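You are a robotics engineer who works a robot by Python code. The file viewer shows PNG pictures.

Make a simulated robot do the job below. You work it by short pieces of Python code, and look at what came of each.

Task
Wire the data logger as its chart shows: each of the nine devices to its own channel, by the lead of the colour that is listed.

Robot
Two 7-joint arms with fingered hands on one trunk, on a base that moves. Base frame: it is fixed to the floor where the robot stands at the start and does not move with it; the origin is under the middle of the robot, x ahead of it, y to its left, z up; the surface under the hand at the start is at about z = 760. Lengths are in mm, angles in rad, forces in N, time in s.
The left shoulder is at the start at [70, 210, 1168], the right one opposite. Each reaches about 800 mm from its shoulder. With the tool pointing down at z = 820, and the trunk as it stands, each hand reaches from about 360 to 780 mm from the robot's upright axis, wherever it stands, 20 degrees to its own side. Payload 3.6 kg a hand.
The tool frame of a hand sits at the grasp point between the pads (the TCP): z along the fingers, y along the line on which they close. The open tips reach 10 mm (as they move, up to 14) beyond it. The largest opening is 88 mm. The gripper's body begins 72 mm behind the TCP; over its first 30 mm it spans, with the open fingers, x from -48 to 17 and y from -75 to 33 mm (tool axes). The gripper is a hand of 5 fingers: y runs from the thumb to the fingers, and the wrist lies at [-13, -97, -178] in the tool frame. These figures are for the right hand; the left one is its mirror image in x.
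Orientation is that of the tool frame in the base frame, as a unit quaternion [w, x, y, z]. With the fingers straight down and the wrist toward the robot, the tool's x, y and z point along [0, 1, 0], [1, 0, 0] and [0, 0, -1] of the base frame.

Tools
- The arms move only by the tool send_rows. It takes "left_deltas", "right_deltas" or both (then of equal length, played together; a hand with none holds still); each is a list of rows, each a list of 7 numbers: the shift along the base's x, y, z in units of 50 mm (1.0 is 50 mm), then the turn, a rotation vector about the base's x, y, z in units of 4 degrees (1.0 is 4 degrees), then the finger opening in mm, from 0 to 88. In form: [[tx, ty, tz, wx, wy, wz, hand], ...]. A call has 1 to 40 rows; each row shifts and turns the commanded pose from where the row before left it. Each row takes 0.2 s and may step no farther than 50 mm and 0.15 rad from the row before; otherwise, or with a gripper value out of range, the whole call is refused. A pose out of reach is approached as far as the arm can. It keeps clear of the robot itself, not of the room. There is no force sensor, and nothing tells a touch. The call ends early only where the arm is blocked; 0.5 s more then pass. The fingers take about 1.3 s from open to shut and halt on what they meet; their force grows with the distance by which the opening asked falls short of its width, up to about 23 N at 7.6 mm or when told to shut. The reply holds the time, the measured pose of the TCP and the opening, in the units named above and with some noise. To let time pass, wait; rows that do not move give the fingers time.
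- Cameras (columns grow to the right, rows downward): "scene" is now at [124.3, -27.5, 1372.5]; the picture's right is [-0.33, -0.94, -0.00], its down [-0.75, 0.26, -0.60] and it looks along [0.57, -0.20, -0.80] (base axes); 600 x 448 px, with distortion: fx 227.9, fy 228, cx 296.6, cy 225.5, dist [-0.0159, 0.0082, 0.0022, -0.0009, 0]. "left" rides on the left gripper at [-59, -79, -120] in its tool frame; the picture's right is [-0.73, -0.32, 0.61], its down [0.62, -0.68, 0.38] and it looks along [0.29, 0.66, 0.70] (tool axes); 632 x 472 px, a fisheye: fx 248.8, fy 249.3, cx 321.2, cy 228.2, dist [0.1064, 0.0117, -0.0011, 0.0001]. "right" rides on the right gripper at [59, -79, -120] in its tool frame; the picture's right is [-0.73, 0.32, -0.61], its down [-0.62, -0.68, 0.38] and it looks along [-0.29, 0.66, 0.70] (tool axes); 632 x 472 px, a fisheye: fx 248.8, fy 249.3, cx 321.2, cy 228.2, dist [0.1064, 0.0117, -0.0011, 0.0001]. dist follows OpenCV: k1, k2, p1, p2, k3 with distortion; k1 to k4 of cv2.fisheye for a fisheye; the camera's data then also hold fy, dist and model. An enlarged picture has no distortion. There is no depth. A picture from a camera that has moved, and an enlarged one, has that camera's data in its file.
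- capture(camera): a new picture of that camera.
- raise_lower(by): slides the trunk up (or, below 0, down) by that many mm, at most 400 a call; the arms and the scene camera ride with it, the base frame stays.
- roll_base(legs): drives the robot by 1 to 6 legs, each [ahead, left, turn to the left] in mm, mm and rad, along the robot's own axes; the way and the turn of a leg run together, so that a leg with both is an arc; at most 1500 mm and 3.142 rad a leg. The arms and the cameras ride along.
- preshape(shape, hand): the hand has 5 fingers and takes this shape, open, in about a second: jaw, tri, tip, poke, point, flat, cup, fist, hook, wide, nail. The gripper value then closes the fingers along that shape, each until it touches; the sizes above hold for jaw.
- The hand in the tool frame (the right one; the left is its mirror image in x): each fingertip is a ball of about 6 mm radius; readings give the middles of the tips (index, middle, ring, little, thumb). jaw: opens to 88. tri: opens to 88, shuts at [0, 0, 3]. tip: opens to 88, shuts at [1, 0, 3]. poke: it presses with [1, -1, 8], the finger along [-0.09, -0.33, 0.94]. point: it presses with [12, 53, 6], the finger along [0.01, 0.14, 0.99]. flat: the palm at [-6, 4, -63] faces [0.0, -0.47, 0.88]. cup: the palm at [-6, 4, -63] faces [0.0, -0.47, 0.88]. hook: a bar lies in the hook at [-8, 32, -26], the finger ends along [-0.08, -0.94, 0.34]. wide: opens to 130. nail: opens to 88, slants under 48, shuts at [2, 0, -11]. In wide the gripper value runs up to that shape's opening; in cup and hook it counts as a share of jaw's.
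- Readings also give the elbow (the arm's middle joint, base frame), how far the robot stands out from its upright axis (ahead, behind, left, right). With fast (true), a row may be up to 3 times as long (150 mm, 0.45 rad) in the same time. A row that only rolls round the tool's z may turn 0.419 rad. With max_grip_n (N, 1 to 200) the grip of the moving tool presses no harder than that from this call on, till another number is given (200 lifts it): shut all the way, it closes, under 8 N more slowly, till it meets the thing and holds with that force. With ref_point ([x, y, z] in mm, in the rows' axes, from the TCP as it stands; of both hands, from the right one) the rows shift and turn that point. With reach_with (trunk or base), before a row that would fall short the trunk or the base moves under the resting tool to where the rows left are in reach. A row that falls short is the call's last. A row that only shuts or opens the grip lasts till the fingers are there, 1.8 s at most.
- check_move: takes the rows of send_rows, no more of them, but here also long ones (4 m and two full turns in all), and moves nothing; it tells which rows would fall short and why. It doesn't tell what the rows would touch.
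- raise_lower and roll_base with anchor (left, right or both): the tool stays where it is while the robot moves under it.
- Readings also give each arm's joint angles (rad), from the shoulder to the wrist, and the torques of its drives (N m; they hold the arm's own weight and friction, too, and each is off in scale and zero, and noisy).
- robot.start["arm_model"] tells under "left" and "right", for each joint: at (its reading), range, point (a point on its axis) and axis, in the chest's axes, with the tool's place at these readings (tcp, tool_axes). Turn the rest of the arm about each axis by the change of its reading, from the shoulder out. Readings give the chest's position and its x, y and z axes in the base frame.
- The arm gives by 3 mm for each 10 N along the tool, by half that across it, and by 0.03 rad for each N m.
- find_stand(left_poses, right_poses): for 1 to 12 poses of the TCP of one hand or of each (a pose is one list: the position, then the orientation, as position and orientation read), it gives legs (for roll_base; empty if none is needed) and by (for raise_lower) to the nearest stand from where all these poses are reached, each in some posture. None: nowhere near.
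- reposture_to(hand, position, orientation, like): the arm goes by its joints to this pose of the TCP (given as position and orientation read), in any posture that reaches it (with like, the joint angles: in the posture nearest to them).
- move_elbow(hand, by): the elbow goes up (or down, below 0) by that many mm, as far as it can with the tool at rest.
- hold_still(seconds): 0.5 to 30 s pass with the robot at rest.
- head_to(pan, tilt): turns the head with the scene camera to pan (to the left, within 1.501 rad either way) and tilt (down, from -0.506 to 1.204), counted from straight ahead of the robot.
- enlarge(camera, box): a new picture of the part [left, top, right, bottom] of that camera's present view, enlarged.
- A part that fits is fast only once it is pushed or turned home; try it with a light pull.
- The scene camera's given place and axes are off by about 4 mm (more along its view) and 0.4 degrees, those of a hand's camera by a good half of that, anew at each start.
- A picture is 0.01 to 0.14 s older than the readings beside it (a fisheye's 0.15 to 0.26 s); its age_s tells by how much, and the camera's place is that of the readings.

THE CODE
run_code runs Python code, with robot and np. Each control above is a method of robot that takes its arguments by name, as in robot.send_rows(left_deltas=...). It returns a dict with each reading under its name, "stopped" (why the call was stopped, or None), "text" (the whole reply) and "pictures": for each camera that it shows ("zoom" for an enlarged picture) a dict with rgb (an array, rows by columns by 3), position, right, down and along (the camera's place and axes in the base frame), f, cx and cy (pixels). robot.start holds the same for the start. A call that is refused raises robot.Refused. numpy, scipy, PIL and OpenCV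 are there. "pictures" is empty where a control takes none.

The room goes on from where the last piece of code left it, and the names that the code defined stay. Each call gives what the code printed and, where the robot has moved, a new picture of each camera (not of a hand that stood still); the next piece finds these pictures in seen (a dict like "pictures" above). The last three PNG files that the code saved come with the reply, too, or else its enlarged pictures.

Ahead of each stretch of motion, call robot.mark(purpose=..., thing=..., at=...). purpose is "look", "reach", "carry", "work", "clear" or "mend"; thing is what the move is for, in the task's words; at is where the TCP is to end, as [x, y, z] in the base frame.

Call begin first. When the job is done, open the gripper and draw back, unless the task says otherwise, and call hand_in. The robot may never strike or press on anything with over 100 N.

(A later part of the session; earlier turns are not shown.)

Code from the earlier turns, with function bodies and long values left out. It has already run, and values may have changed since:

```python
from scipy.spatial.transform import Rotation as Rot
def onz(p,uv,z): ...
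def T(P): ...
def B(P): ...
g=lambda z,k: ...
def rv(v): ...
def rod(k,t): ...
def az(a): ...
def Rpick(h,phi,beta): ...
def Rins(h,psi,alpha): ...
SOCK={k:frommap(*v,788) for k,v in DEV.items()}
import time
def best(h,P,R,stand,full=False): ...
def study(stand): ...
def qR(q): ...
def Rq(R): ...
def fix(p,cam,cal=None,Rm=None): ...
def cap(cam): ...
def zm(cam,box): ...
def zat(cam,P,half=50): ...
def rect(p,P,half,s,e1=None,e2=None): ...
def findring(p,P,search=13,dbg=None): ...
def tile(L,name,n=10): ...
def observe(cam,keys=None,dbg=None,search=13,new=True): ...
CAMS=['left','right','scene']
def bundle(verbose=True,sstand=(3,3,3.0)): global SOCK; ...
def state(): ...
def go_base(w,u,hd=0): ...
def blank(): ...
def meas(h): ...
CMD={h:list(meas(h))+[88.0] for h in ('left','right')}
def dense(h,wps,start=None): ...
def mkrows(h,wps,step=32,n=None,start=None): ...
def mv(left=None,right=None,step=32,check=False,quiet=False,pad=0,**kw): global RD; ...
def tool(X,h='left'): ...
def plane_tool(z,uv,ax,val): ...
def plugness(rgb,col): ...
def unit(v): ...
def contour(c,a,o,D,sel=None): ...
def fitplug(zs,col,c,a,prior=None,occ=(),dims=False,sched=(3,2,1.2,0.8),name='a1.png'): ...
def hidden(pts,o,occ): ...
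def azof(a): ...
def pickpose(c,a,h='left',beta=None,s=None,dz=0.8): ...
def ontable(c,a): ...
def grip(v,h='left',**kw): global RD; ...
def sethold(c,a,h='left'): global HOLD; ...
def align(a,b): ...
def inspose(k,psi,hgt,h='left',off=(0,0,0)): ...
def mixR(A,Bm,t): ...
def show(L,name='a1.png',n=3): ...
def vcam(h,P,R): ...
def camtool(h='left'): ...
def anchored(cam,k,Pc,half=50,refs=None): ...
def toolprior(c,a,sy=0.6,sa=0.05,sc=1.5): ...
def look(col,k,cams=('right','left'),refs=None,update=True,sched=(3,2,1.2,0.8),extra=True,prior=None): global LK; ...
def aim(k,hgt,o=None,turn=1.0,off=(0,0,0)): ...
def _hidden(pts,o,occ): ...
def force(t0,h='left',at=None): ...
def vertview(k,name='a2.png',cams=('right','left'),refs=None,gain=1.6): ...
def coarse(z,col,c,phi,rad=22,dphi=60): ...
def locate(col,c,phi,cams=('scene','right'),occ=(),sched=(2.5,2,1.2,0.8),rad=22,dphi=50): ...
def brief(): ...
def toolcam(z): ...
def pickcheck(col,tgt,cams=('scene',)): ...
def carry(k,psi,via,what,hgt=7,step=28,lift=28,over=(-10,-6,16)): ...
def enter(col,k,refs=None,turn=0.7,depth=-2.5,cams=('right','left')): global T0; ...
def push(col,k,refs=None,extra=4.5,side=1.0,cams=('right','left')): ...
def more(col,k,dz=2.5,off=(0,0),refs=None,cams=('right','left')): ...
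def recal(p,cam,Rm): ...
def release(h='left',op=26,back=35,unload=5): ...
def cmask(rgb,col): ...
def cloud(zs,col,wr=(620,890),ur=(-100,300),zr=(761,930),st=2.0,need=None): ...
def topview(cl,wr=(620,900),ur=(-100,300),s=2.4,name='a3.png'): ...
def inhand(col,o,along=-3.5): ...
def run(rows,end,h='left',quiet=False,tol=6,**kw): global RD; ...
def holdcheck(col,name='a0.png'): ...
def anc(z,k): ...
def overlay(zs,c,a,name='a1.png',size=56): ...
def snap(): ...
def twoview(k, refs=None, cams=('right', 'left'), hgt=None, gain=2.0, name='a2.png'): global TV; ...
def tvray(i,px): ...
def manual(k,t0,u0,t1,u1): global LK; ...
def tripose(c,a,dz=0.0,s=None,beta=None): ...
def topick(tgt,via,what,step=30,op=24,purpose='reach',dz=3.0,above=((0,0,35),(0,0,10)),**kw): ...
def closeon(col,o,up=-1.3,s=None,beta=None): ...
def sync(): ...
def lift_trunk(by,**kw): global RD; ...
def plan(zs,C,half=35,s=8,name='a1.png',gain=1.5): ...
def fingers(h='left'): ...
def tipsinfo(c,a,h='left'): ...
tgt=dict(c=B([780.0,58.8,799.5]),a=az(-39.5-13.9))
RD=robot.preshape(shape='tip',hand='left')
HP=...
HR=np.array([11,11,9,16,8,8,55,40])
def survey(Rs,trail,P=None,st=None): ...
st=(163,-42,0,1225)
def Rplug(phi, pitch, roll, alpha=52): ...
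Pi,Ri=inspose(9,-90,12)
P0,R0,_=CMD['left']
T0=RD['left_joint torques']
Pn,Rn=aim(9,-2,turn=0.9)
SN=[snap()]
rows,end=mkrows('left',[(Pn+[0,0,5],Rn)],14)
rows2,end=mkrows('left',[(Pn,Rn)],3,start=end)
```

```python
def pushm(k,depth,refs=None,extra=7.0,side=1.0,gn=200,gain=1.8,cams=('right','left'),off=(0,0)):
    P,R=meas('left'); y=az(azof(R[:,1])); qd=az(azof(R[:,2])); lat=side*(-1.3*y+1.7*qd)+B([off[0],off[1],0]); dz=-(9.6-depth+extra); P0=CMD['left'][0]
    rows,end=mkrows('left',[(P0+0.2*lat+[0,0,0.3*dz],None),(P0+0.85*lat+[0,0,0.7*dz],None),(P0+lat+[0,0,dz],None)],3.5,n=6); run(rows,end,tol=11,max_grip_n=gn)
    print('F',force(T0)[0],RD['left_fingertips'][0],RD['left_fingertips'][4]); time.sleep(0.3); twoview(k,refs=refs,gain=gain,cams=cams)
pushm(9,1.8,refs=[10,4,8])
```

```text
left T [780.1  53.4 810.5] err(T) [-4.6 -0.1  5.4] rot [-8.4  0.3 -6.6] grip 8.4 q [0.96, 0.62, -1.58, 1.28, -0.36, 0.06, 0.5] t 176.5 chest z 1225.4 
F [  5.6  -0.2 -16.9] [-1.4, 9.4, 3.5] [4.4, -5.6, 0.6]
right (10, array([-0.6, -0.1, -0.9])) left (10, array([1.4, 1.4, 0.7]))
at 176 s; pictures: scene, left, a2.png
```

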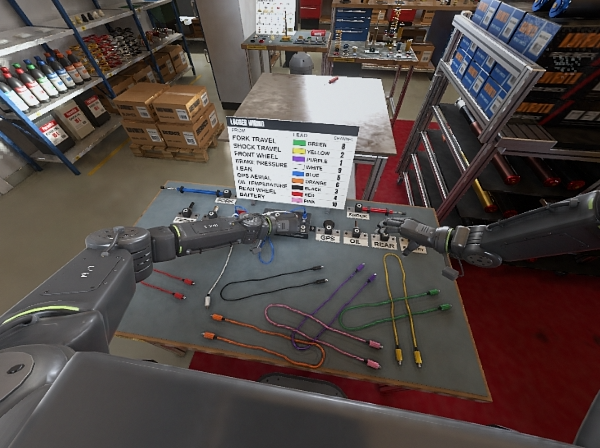

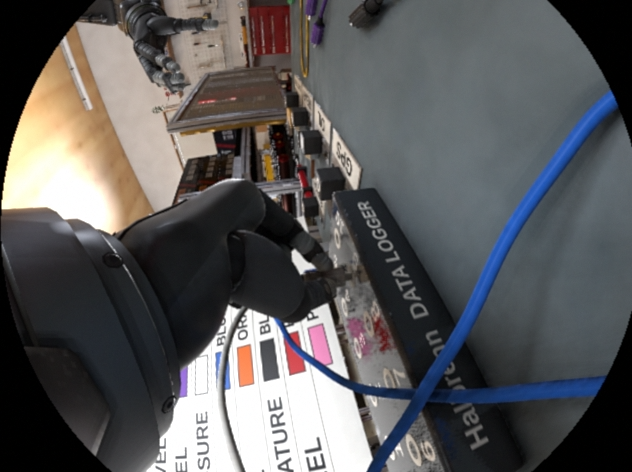

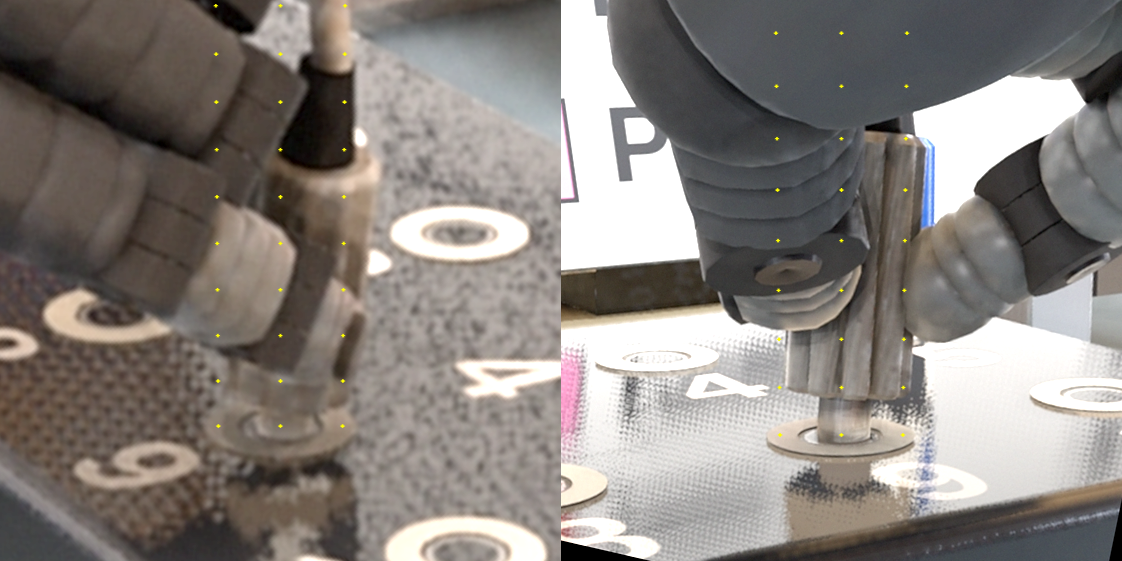

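```python
def nudge(k,d,refs=None,gain=1.8,cams=('right','left'),**kw):
    rows,end=mkrows('left',[(CMD['left'][0]+B(d),None)],2.5); run(rows,end,tol=12,**kw)
    print('F',force(T0)[0],RD['left_fingertips'][0],RD['left_fingertips'][4]); time.sleep(0.3); twoview(k,refs=refs,gain=gain,cams=cams)
nudge(9,[-3.2,3.0,0.5],refs=[10,4,8])
```

```text
left T [781.1  54.4 808.2] err(T) [-0.4 -2.1  2.6] rot [-7.8 -1.7 -8.2] grip 7.8 q [0.95, 0.63, -1.58, 1.28, -0.37, 0.06, 0.5] t 177.4 chest z 1225.5 
F [ 0.9  3.1 -8.3] [-0.7, 9.4, 2.7] [2.4, -7.1, 1.0]
right (10, array([ 0.5, -0.3, -0. ])) left (10, array([1.1, 1.2, 0.3]))
at 177 s; pictures: scene, left, a2.png
```

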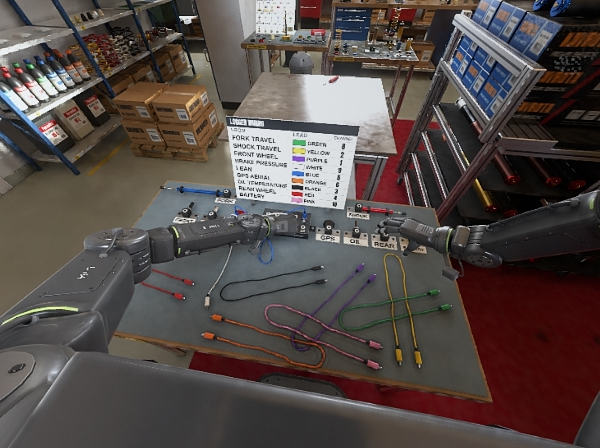

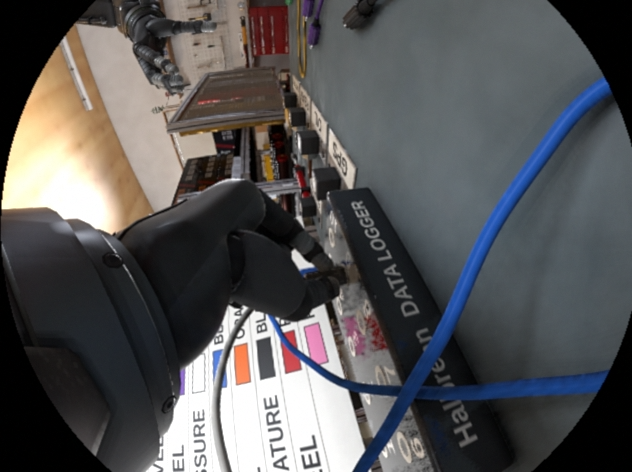

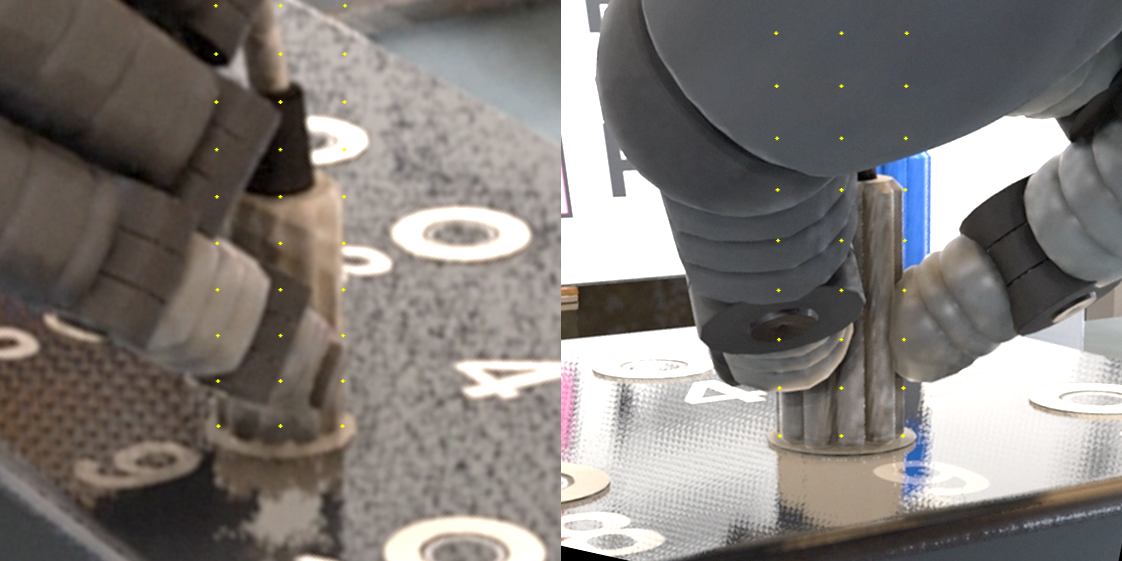

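```python
def release(h='left',op=26,back=35,press=0):
    P,R,_=CMD[h]; rows=[[0,0,-press/50,0,0,0,0.],[0,0,0,0,0,0,0.]] if press else []; P=P-[0,0,press]
    Pm=meas(h)[0]; Pn=np.r_[Pm[:2],Pm[2]+1.5]; d=(Pn-P)/50
    if rows: run(rows,(P,R,0.),quiet=True,tol=12); print('F',force(T0)[0])
    robot.mark(purpose='clear',thing='plug, seated',at=[float(x) for x in Pn-back*R[:,2]])
    run([[float(d[0]),float(d[1]),float(d[2]),0,0,0,0.],[0,0,0,0,0,0,float(op)]],(Pn,R,float(op)),quiet=True); return Pn-back*R[:,2],R
Pb,Rb=release(press=2)
rows,end=mkrows('left',[(Pb,Rb,26),(B([680,60,940]),Rb,26)],28); run(rows,end)
for cam in CAMS: cap(cam)
show([g(zat('scene',B([680,220,780]),95),1.6),g(zat('right',B([740,200,810]),85),1.6)],'a1.png')
```

```text
F [  1.5   1.4 -12.2]
left T [679.1  61.3 937.8] err(T) [-0.9  1.3 -2.2] rot [-1.6  2.4 -1.5] grip 27.2 q [1.45, 0.96, -2.03, 2.06, -0.15, -0.33, 0.54] t 182.0 chest z 1227.2
at 182 s; pictures: scene, left, a1.png
```

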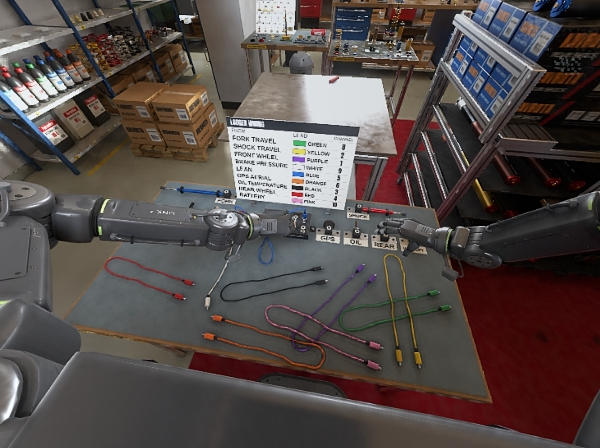

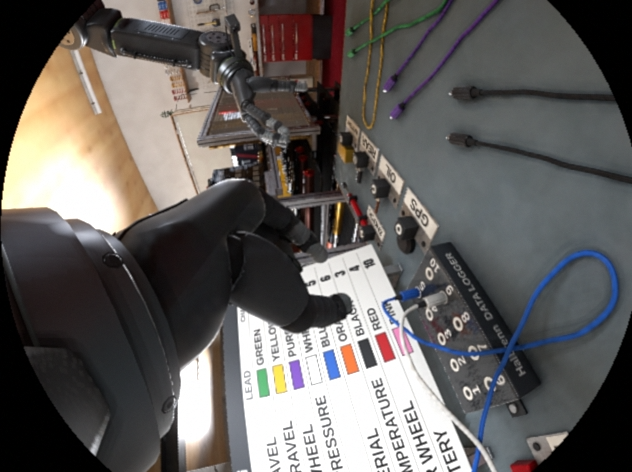

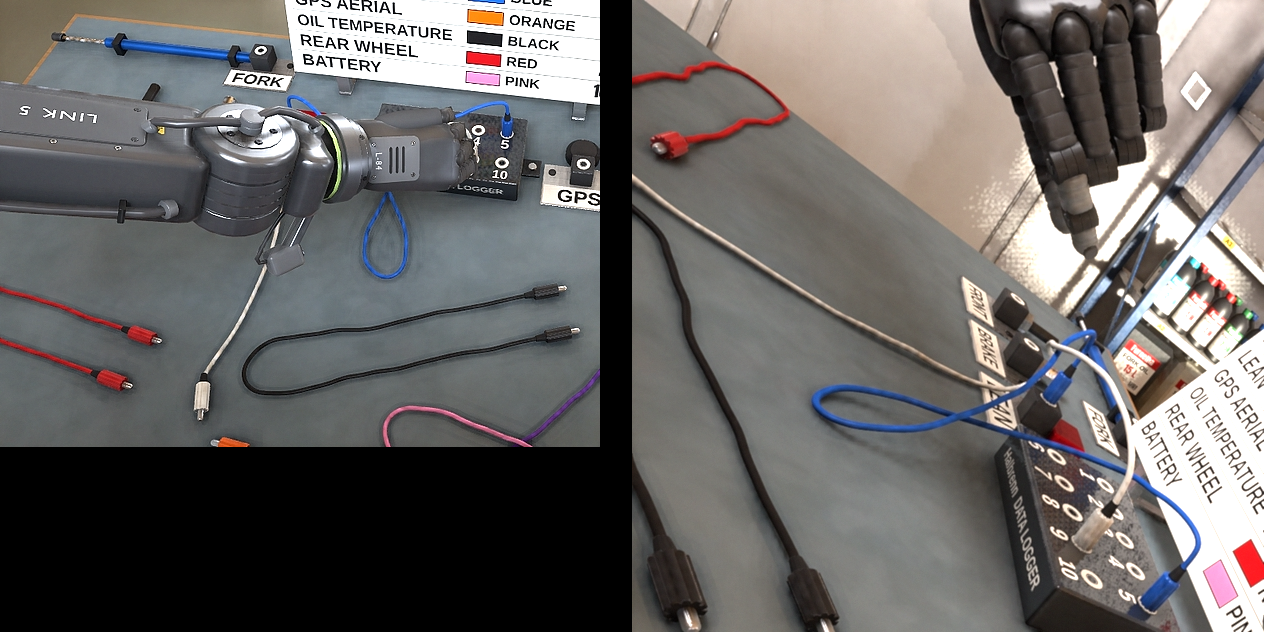

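```python
ZP=765.7
S=cap('scene'); c=onz(S,(208,301),ZP); plan([zat('scene',c)],c,gain=1.3); print(T(c))
for u in (140,200,260):
  for z in (1227,1290):
    st=(163,u,0,z); L=[(c,Rpick('left',-188-13.9,40)),(c+[0,0,50],Rpick('left',-170-13.9,40)),(B([560,340,830]),Rpick('left',-135-13.9,40)),(B([640,390,840]),Rpick('left',-95-13.9,40)),(SOCK['BRAKE']+[0,0,20],Rins('left',-70-13.9,52))]
    print(st,[round(float(best('left',P,R,st)[0]),2) for P,R in L],np.round(best('left',*L[0],st)[1],1))
```

```text
[492.2 263.2 765.7]
(163, 140, 0, 1227) [0.34, 0.52, 0.73, 0.85, 0.97] [ 1.2  0.5 -2.2  1.3 -0.5  1.   1.8]
(163, 140, 0, 1290) [0.3, 0.52, 0.72, 0.95, 0.69] [ 1.1  0.4 -2.2  0.9 -0.5  1.1  1.7]
(163, 200, 0, 1227) [0.4, 0.61, 0.72, 0.75, 1.0] [ 1.2  0.4 -2.1  1.2 -0.6  1.   1.9]
(163, 200, 0, 1290) [0.34, 0.58, 0.74, 0.96, 0.72] [ 1.1  0.2 -2.2  0.9 -0.4  1.1  1.7]
(163, 260, 0, 1227) [0.43, 0.61, 0.81, 0.7, 0.92] [ 1.2  0.2 -2.1  1.2 -0.6  1.   2. ]
(163, 260, 0, 1290) [0.35, 0.64, 0.79, 0.9, 0.7] [ 1.   0.1 -2.2  0.8 -0.4  1.1  1.8]
at 182 s; pictures: a1.png
```

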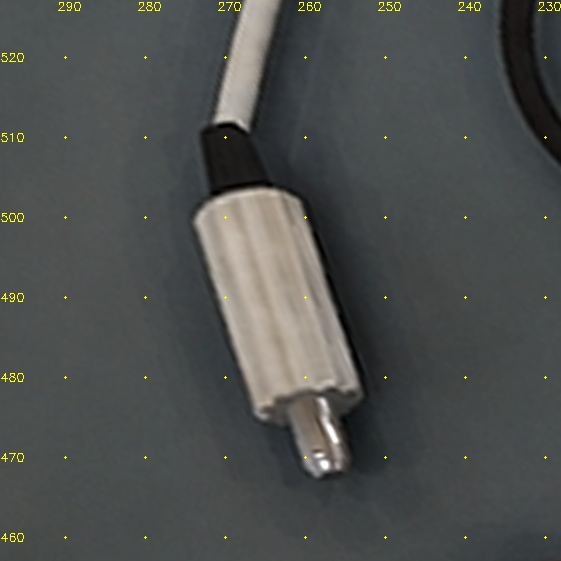

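```python
tgt=dict(c=B([489.9,263.5,ZP]),a=az(-163-13.9)); Pp,Rp=tripose(tgt['c'],tgt['a'],dz=3)
for u in (-42,20,80):
    st=(163,u,0,1227); b=best('left',Pp,Rp,st); print(u,round(b[0],2),np.round(b[1],2).tolist(),b[2])
P0,R0,_=CMD['left']
WL=[(B([580,170,900]),mixR(R0,Rp,0.5),24),(Pp+[0,0,35],Rp,24),(Pp,Rp,24)]
print(robot.check_move(left_deltas=mkrows('left',WL,30)[0])['text'])
```

```text
-42 0.27 [1.18, 0.95, -2.19, 1.18, -0.38, 1.15, 1.63] [ 408.2  405.3 1132.4]
20 0.41 [1.15, 0.92, -2.1, 1.33, -0.48, 1.01, 1.79] [ 412.7  461.3 1126.3]
80 0.5 [1.07, 0.87, -1.95, 1.43, -0.62, 0.91, 1.97] [ 417.1  509.8 1109.5]
every row is in reach
left fingertips at the last pose, as now bent (base frame): [[542.0, 120.0, 767.0], [573.0, 145.0, 795.0], [588.0, 147.0, 791.0], [599.0, 149.0, 790.0], [541.0, 159.0, 768.0]]
at 182 s; pictures: scene
```

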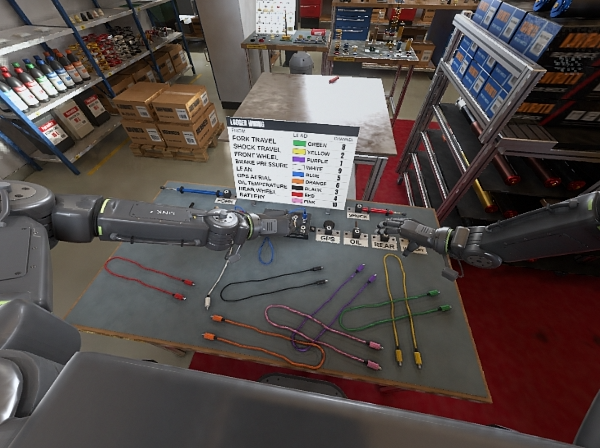

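```python
topick(tgt,[(B([580,170,900]),mixR(R0,Rp,0.5),24)],'white lead, second plug')
def pickview(tgt,cams=('scene',)):
    cap('left'); zs=[toolcam(zat('left',tgt['c'],55))]
    for cam in cams: cap(cam); zs.append(zat(cam,tgt['c']))
    overlay([z for z in zs if z is not None],tgt['c'],tgt['a'],size=64); tipsinfo(tgt['c'],tgt['a'])
pickview(tgt)
```

```text
left T [493.6 265.1 770.1] err(T) [ 0.5  0.1 -0.7] rot [-0.5  4.9  3.5] grip 25.0 q [0.89, 1.03, -1.7, 1.2, 2.45, -1.23, -1.36] t 188.6 chest z 1226.1 
index along -1.5 across 16.9 up 1.9; thumb along -2.2 across -19.9 up 2.4
at 189 s; pictures: scene, left, a1.png
```

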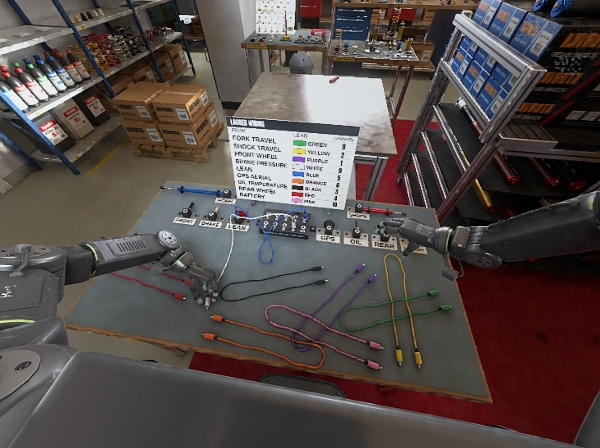

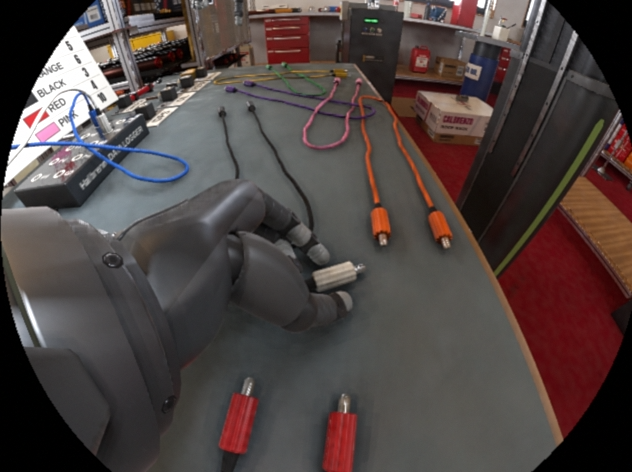

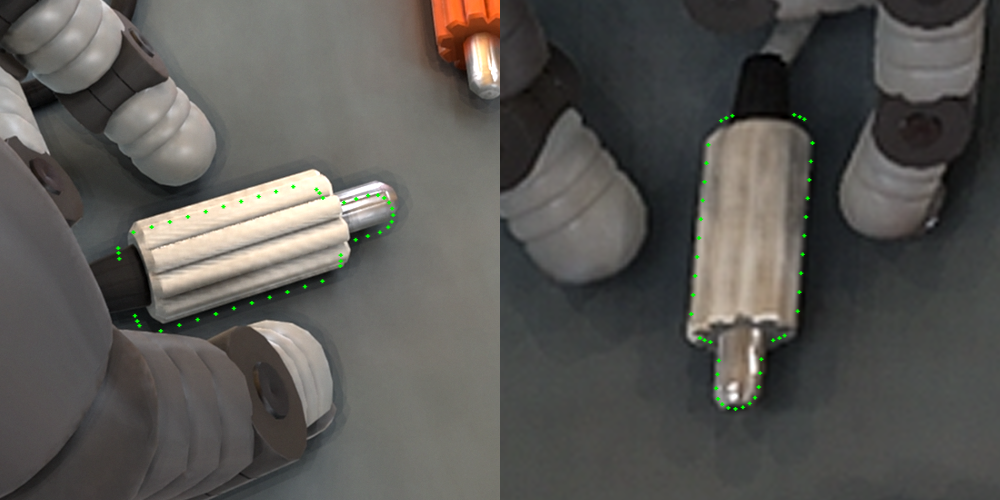

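```python
def gap(): ft=RD['left_fingertips']; return ft[0][1]-ft[4][1]
def stages(L,name='a1.png',first=None):
    SN=[] if first is None else [first]
    for WL,st_ in L:
        rows,end=mkrows('left',WL,st_); run(rows,end); SN.append(snap()); print(RD['left_fingertips'][0],RD['left_fingertips'][4])
        if gap()<12: show(SN,name,4); raise RuntimeError('plug lost')
    show(SN,name,4)
def feasible(L):
    rows=[];end=None
    for WL,st_ in L: r,end=mkrows('left',WL,48,start=end); rows+=r
    if len(rows)>40:
        A=np.array(rows); rows=[]
        for i in range(0,len(A),2):
            b=A[i:i+2]; Rr=np.eye(3)
            for x in b: Rr=rv(x[3:6]*np.radians(4))@Rr
            rows.append([float(v) for v in np.r_[b[:,:3].sum(0),Rot.from_matrix(Rr).as_rotvec()/np.radians(4),b[-1,6]]])
    t=robot.check_move(left_deltas=rows)['text']
    if 'every row' not in t: print(t); return False
    return True
tgt['c']=tgt['c']+0.7*az(azof(tgt['a'])+90)+0.5*tgt['a']
HOLD=(np.array([-1.0,0.7,7.0]),unit(np.array([-0.765,-0.05,0.64])))
Pi,Ri=inspose('BRAKE',-70,10); P0,R0,_=CMD['left']; Rf=Rpick('left',-95-13.9,40)
L=[([(P0+[0,0,20],R0)],8),([(B([520,300,815]),Rpick('left',-145-13.9,40)),(B([640,385,835]),Rf),(B([730,378,848]),mixR(Rf,Ri,0.55))],30),([(Pi+B([-18,3,12]),mixR(Rf,Ri,0.92)),(Pi,Ri)],24)]
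assert feasible(L)
closeon('white',tgt,up=-2.0); s0=snap()
robot.mark(purpose='carry',thing='white lead to BRAKE',at=[float(x) for x in Pi])
stages(L[:2],first=s0)
```

```text
left T [494.4 263.7 767.8] err(T) [ 0.8 -0.7  2. ] rot [-3.   4.8  5.8] grip 15.9 q [0.88, 1.01, -1.7, 1.17, 2.46, -1.23, -1.37] t 190.0 chest z 1226.3 
F [  0.6   0.8 -10.1] [[-1.6, 9.3, 2.2], [7.2, -3.3, -49.4], [-1.6, -10.2, 0.5]]
left T [492.2 266.6 789.6] err(T) [-0.9  1.6 -1.2] rot [-0.4  2.3  3.5] grip 12.3 q [0.92, 1.08, -1.69, 1.27, 2.43, -1.23, -1.32] t 191.6 chest z 1226.7 
[-1.0, 10.5, 3.1] [-1.3, -9.5, 2.2]
left T [731.  377.9 845.9] err(T) [ 1.  -0.1 -2.1] rot [-8.3  2.8  2.5] grip 10.0 q [0.58, 1.1, -0.87, 1.2, 2.19, -0.56, -1.37] t 196.8 chest z 1223.7 
[-0.4, 8.5, 3.5] [-1.3, -9.5, 2.2]
at 197 s; pictures: scene, left, a1.png
```

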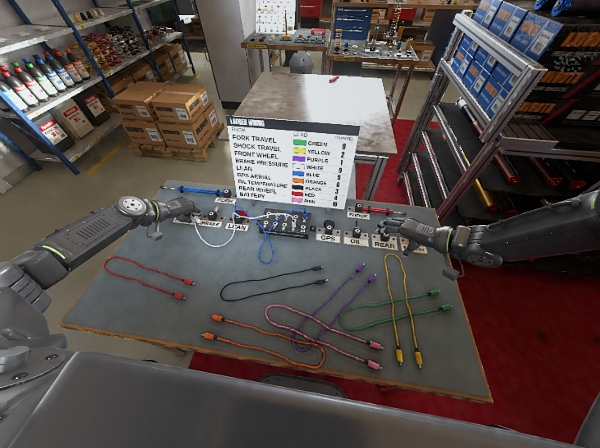

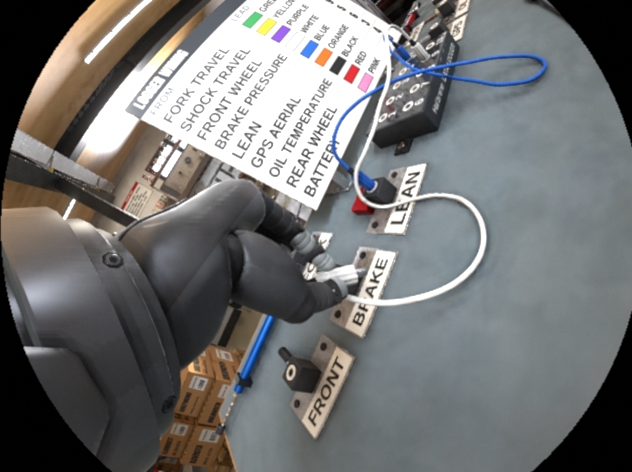

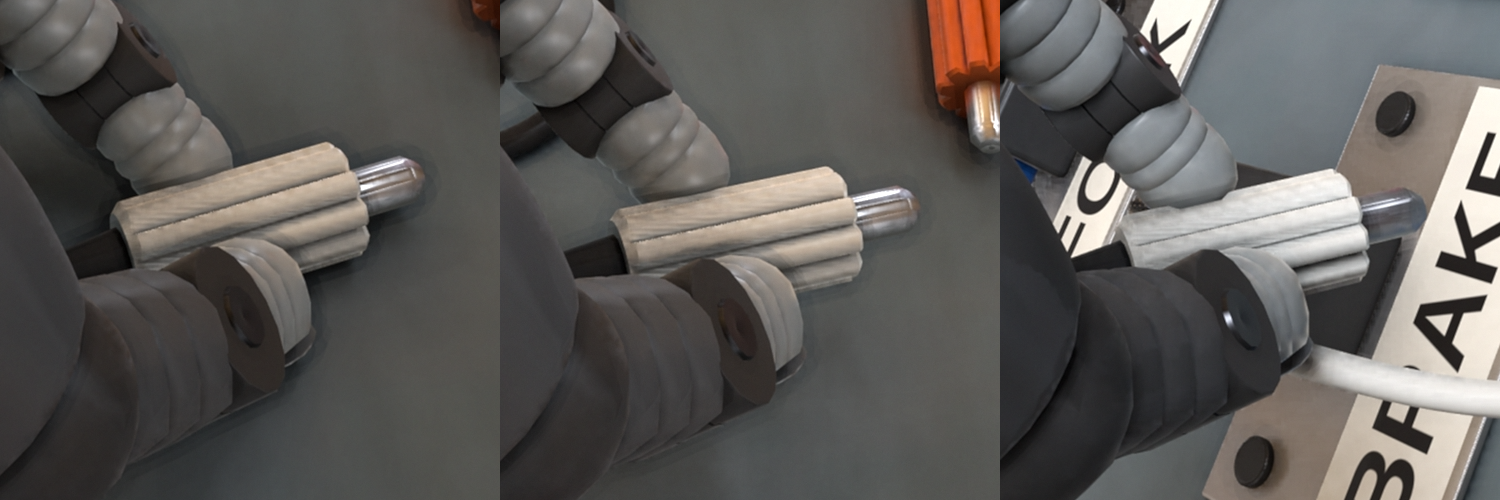

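```python
for cam in CAMS: cap(cam)
P,R=meas('left'); show([g(zat('scene',B([740,360,810]),50),1.6),g(zat('right',B([750,370,830]),40),1.6)],'a1.png'); print(T(P),(T(R.T)*100).round(0))
```

```text
[731.  377.9 845.9] [[ 61.  78.  15.]
 [ 74. -62.  27.]
 [ 30.  -5. -95.]]
at 197 s; pictures: a1.png
```

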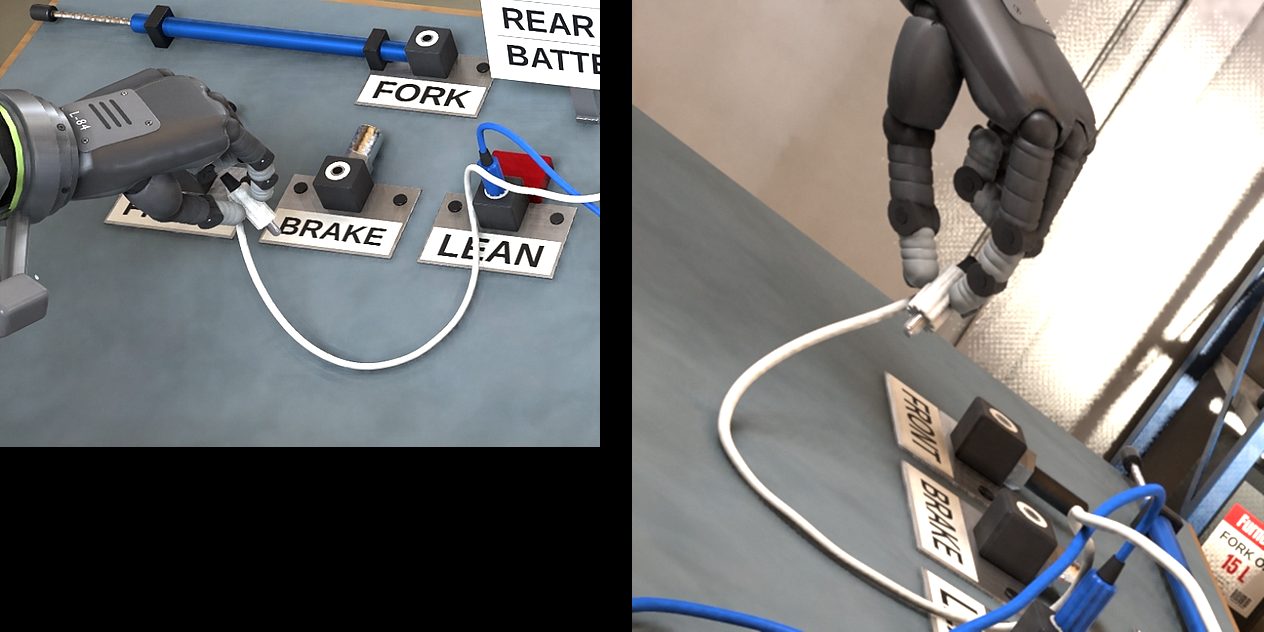

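```python
HOLD=(np.array([-1.0,0.7,8.3]),unit(np.array([-0.78,-0.05,0.62])))
Pi,Ri=inspose('BRAKE',-92,10); R0=CMD['left'][1]
L=[([(Pi+B([-22,2,18]),mixR(R0,Ri,0.55)),(Pi+B([-2,0,6]),mixR(R0,Ri,0.95)),(Pi,Ri)],28)]
assert feasible(L); stages(L,name='a0.png')
twoview('BRAKE',refs=['FRONT','FORK'],gain=1.5)
```

```text
left hand would fall short: row 9 (row 9: the arm is stretched; short by 5.0 mm and 0.035 rad; the last pose is in reach with the trunk moved by -150.0 mm; with reach_with the robot looks for a place from which the rows are in reach)
left fingertips at the last pose, as now bent (base frame): [[864.0, 160.0, 822.0], [832.0, 183.0, 861.0], [837.0, 183.0, 875.0], [841.0, 185.0, 885.0], [868.0, 179.0, 822.0]]
Traceback (most recent call last):
  File "code88", line 5, in <module>
    assert feasible(L); stages(L,name='a0.png')
           ~~~~~~~~^^^
AssertionError
at 197 s; pictures: scene
```

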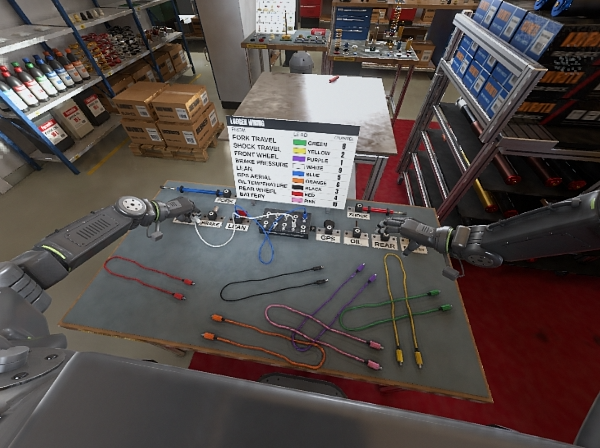

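```python
robot.mark(purpose='carry',thing='white lead to BRAKE',at=[float(x) for x in Pi])
lift_trunk(-70,anchor='both'); s0=snap(); print(gap())
R0=CMD['left'][1]
L=[([(Pi+B([-22,2,18]),mixR(R0,Ri,0.55)),(Pi+B([-2,0,6]),mixR(R0,Ri,0.95)),(Pi,Ri)],28)]
assert gap()>12 and feasible(L); stages(L,name='a0.png',first=s0)
twoview('BRAKE',refs=['FRONT','FORK'],gain=1.5)
```

```text
left T [730.9 377.5 845.9] err(T) [0. 0. 0.] rot [0. 0. 0.] grip 10.0 q [0.69, 1.24, -0.93, 1.37, 2.11, -0.57, -1.15] t 198.6 chest z 1155.9 
18.0
left T [797.7 372.7 825.9] err(T) [-1.4  0.8 -0.1] rot [-1.6  0.4  0.8] grip 10.0 q [0.73, 0.85, -0.63, 0.81, 2.15, -1.04, -2.59] t 202.1 chest z 1156.0 
[-0.4, 8.5, 3.5] [-1.3, -9.5, 2.2]
right ('BRAKE', array([-0.6,  0.4,  0.6])) left ('BRAKE', array([1.6, 2.1, 0.5]))
at 202 s; pictures: scene, left, a0.png, a2.png
```

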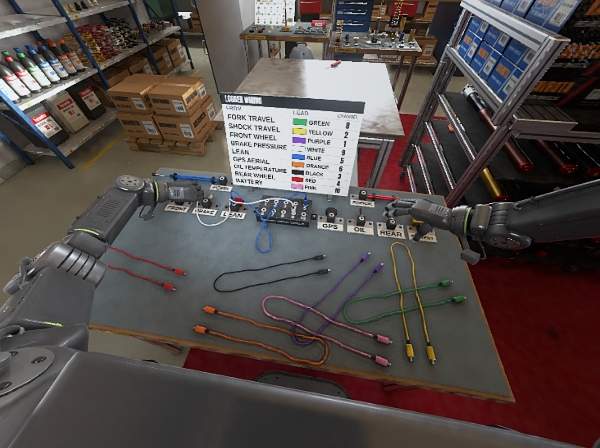

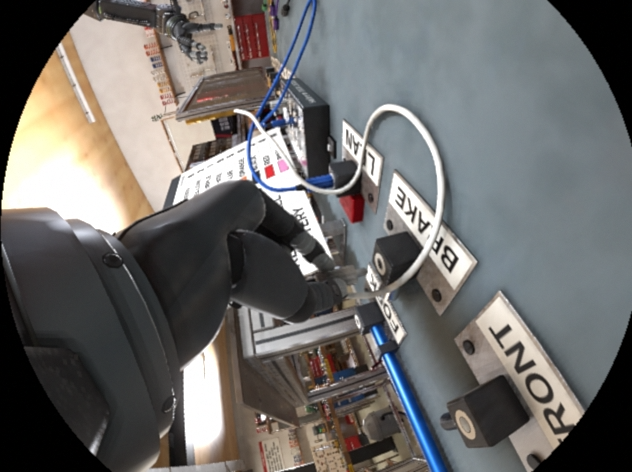

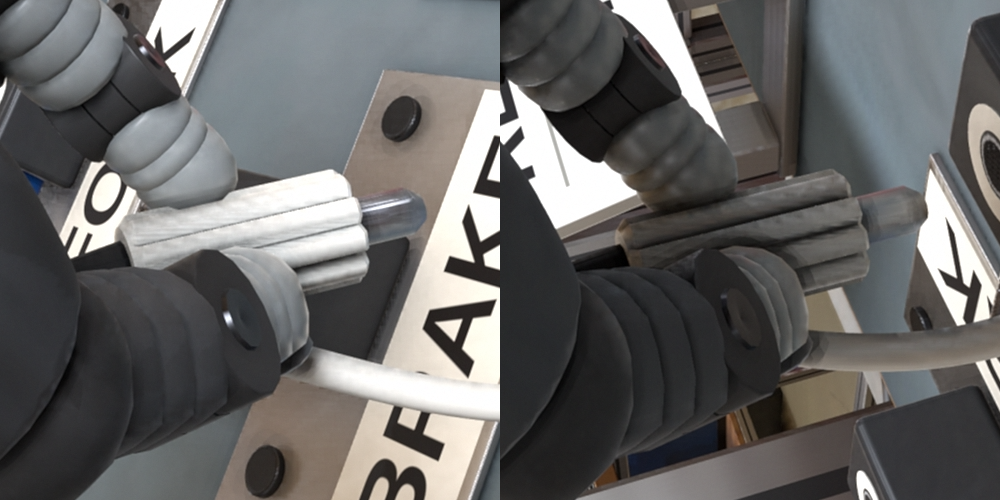

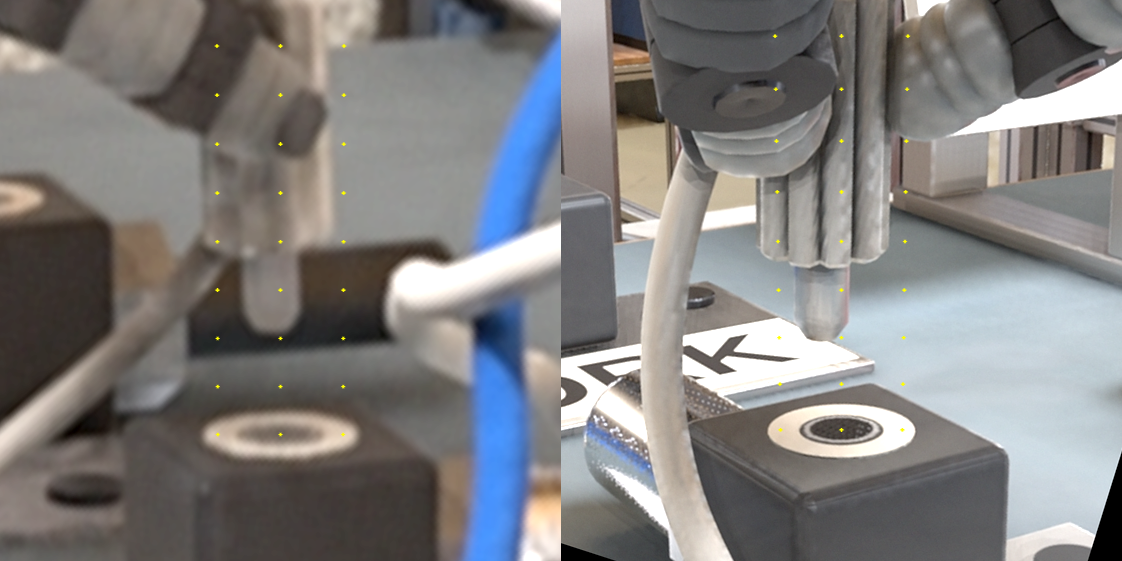

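```python
def enterm(col,k,refs=None,turn=0.9,depth=-2.0,gain=1.6,cams=('right','left')):
    global T0
    T0=RD['left_joint torques']; Pn,Rn=aim(k,depth,turn=turn); robot.mark(purpose='work',thing=f'{col} plug into '+(k if isinstance(k,str) else f'channel {k}'),at=[float(x) for x in Pn-[0,0,7]])
    rows,end=mkrows('left',[(Pn+[0,0,3-depth],Rn)],12); rows2,end=mkrows('left',[(Pn,Rn)],3,start=end); run(rows+rows2,end); print('F',force(T0)[0],RD['left_fingertips'][0],RD['left_fingertips'][4])
    twoview(k,refs=refs,gain=gain,cams=cams)
manual('BRAKE',(271,309),(264,20),(261,314),(261,20))
enterm('white','BRAKE',refs=['FRONT','FORK'])
```

```text
hold c [-0.2 -1.   8.7] a [-76.8  -4.4  63.8] alpha 50.3
tip-sock [-0.   2.2 10.2] tilt% [ 2.1 -0.9] [0.2, 0.2]
left T [797.5 371.1 815. ] err(T) [-2.2  1.6  1. ] rot [1.5 2.1 2. ] grip 10.1 q [0.75, 0.83, -0.64, 0.76, 2.14, -1.05, -2.6] t 203.0 chest z 1156.0 
F [-0.3  0.4 -1.2] [-0.4, 8.5, 3.5] [-1.3, -9.5, 2.2]
right ('BRAKE', array([-0. , -0.2, -0.7])) left ('BRAKE', array([0.6, 0.5, 0.7]))
at 203 s; pictures: scene, left, a2.png
```

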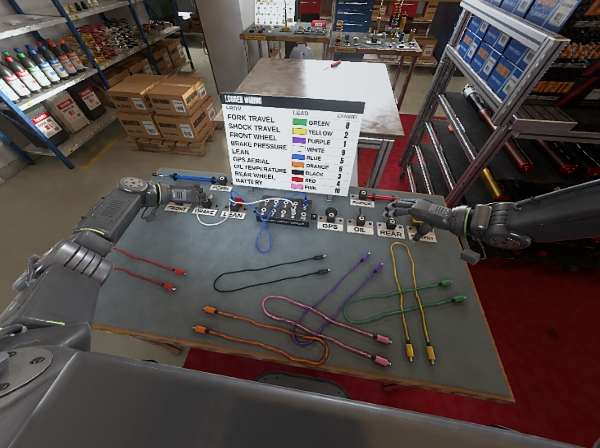

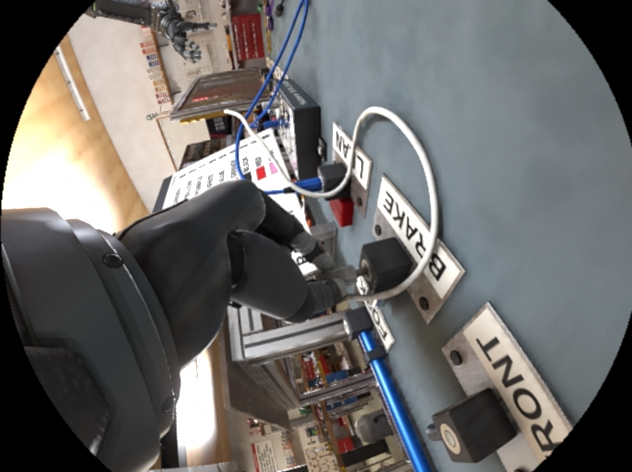

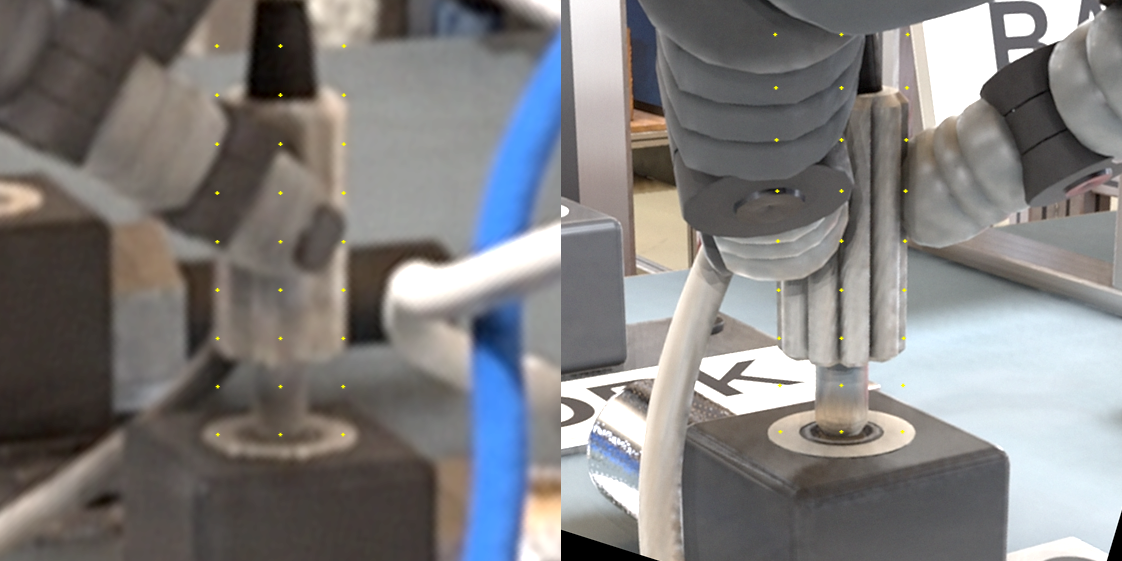

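```python
def pushm(k,depth,refs=None,extra=6.0,cy=-2.5,cq=0.0,gn=200,gain=1.7,cams=('right','left'),off=(0,0)):
    P,R=meas('left'); y=az(azof(R[:,1])); qd=az(azof(R[:,2])); lat=cy*y+cq*qd+B([off[0],off[1],0]); dz=-(9.6-depth+extra); P0=CMD['left'][0]
    rows,end=mkrows('left',[(P0+0.2*lat+[0,0,0.3*dz],None),(P0+0.9*lat+[0,0,0.65*dz],None),(P0+lat+[0,0,dz],None)],3.5,n=6); run(rows,end,tol=11,max_grip_n=gn)
    print('F',force(T0)[0],RD['left_fingertips'][0],RD['left_fingertips'][4]); time.sleep(0.3); twoview(k,refs=refs,gain=gain,cams=cams)
pushm('BRAKE',1.2,refs=['FRONT','FORK'])
```

```text
left T [795.6 376.2 801.3] err(T) [-4.2  4.2  1.7] rot [ 3.2 -5.3  1. ] grip 5.9 q [0.76, 0.79, -0.63, 0.67, 2.13, -1.08, -2.67] t 204.8 chest z 1155.1 
F [ 4.5 -4.7 -4. ] [-4.2, -9.6, -5.7] [3.4, 6.1, -4.4]
right ('BRAKE', array([ 0.2, -0.6, -1.9])) left None
at 205 s; pictures: scene, left, a2.png
```

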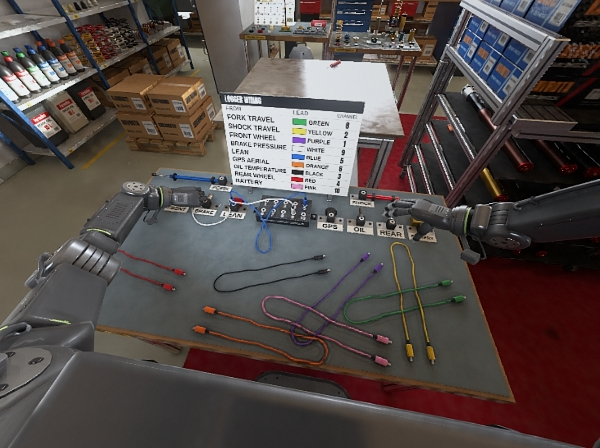

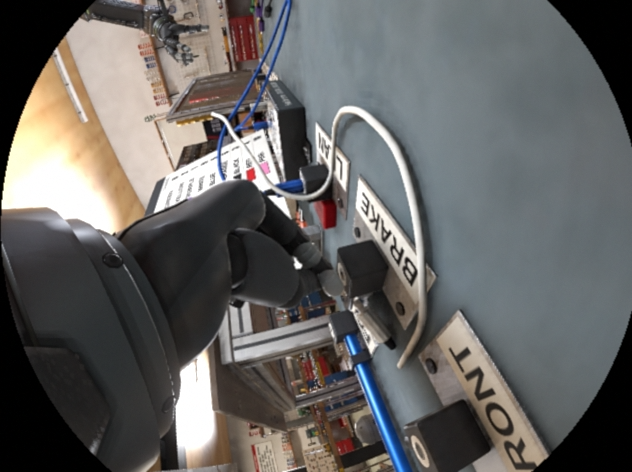

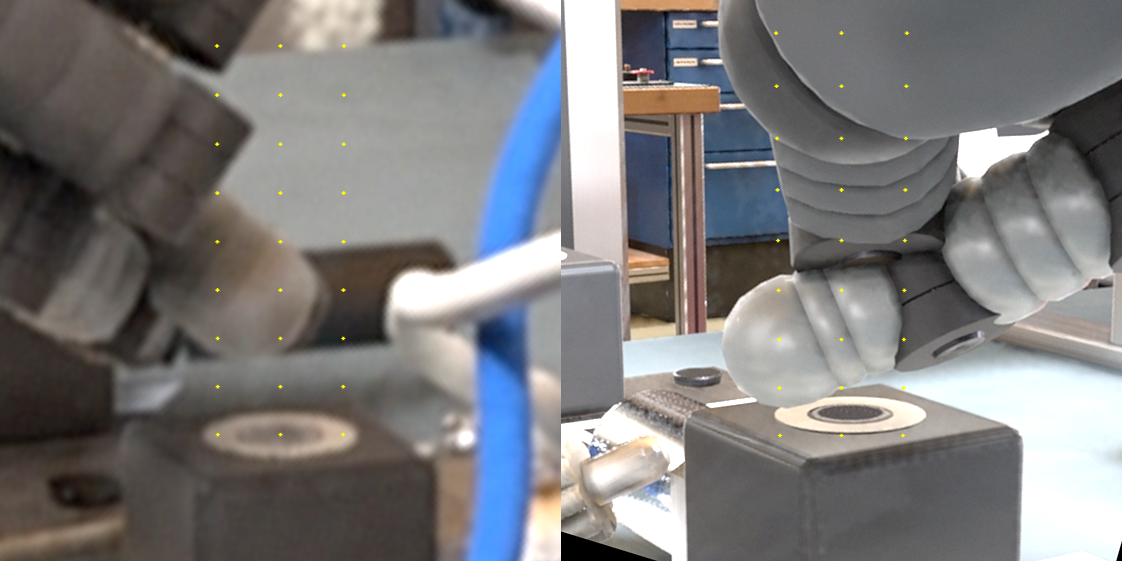

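```python
P0,R0,_=CMD['left']; robot.mark(purpose='mend',thing='white lead, second plug',at=[float(x) for x in B([760,400,870])])
Rn=mixR(R0,Rpick('left',-70-13.9,40),0.5)
rows,end=mkrows('left',[(P0+B([-12,0,18]),R0,20),(B([750,405,865]),Rn,24)],28); run(rows,end,max_grip_n=16)
for cam in CAMS: cap(cam)
C_=B([830,405,766]); zs=[zat('left',C_,70),zat('scene',C_),zat('right',C_)]
show([g(z,1.4) for z in zs],'a2.png'); plan(zs[:2],C_,half=50,s=6)
```

```text
left T [748.1 406.1 865. ] err(T) [-1.9  1.1 -0. ] rot [ 1.2  0.2 -6.2] grip 25.2 q [0.6, 1.17, -0.74, 1.17, 2.39, -0.67, -1.4] t 209.6 chest z 1154.8
at 210 s; pictures: scene, left, a2.png, a1.png
```

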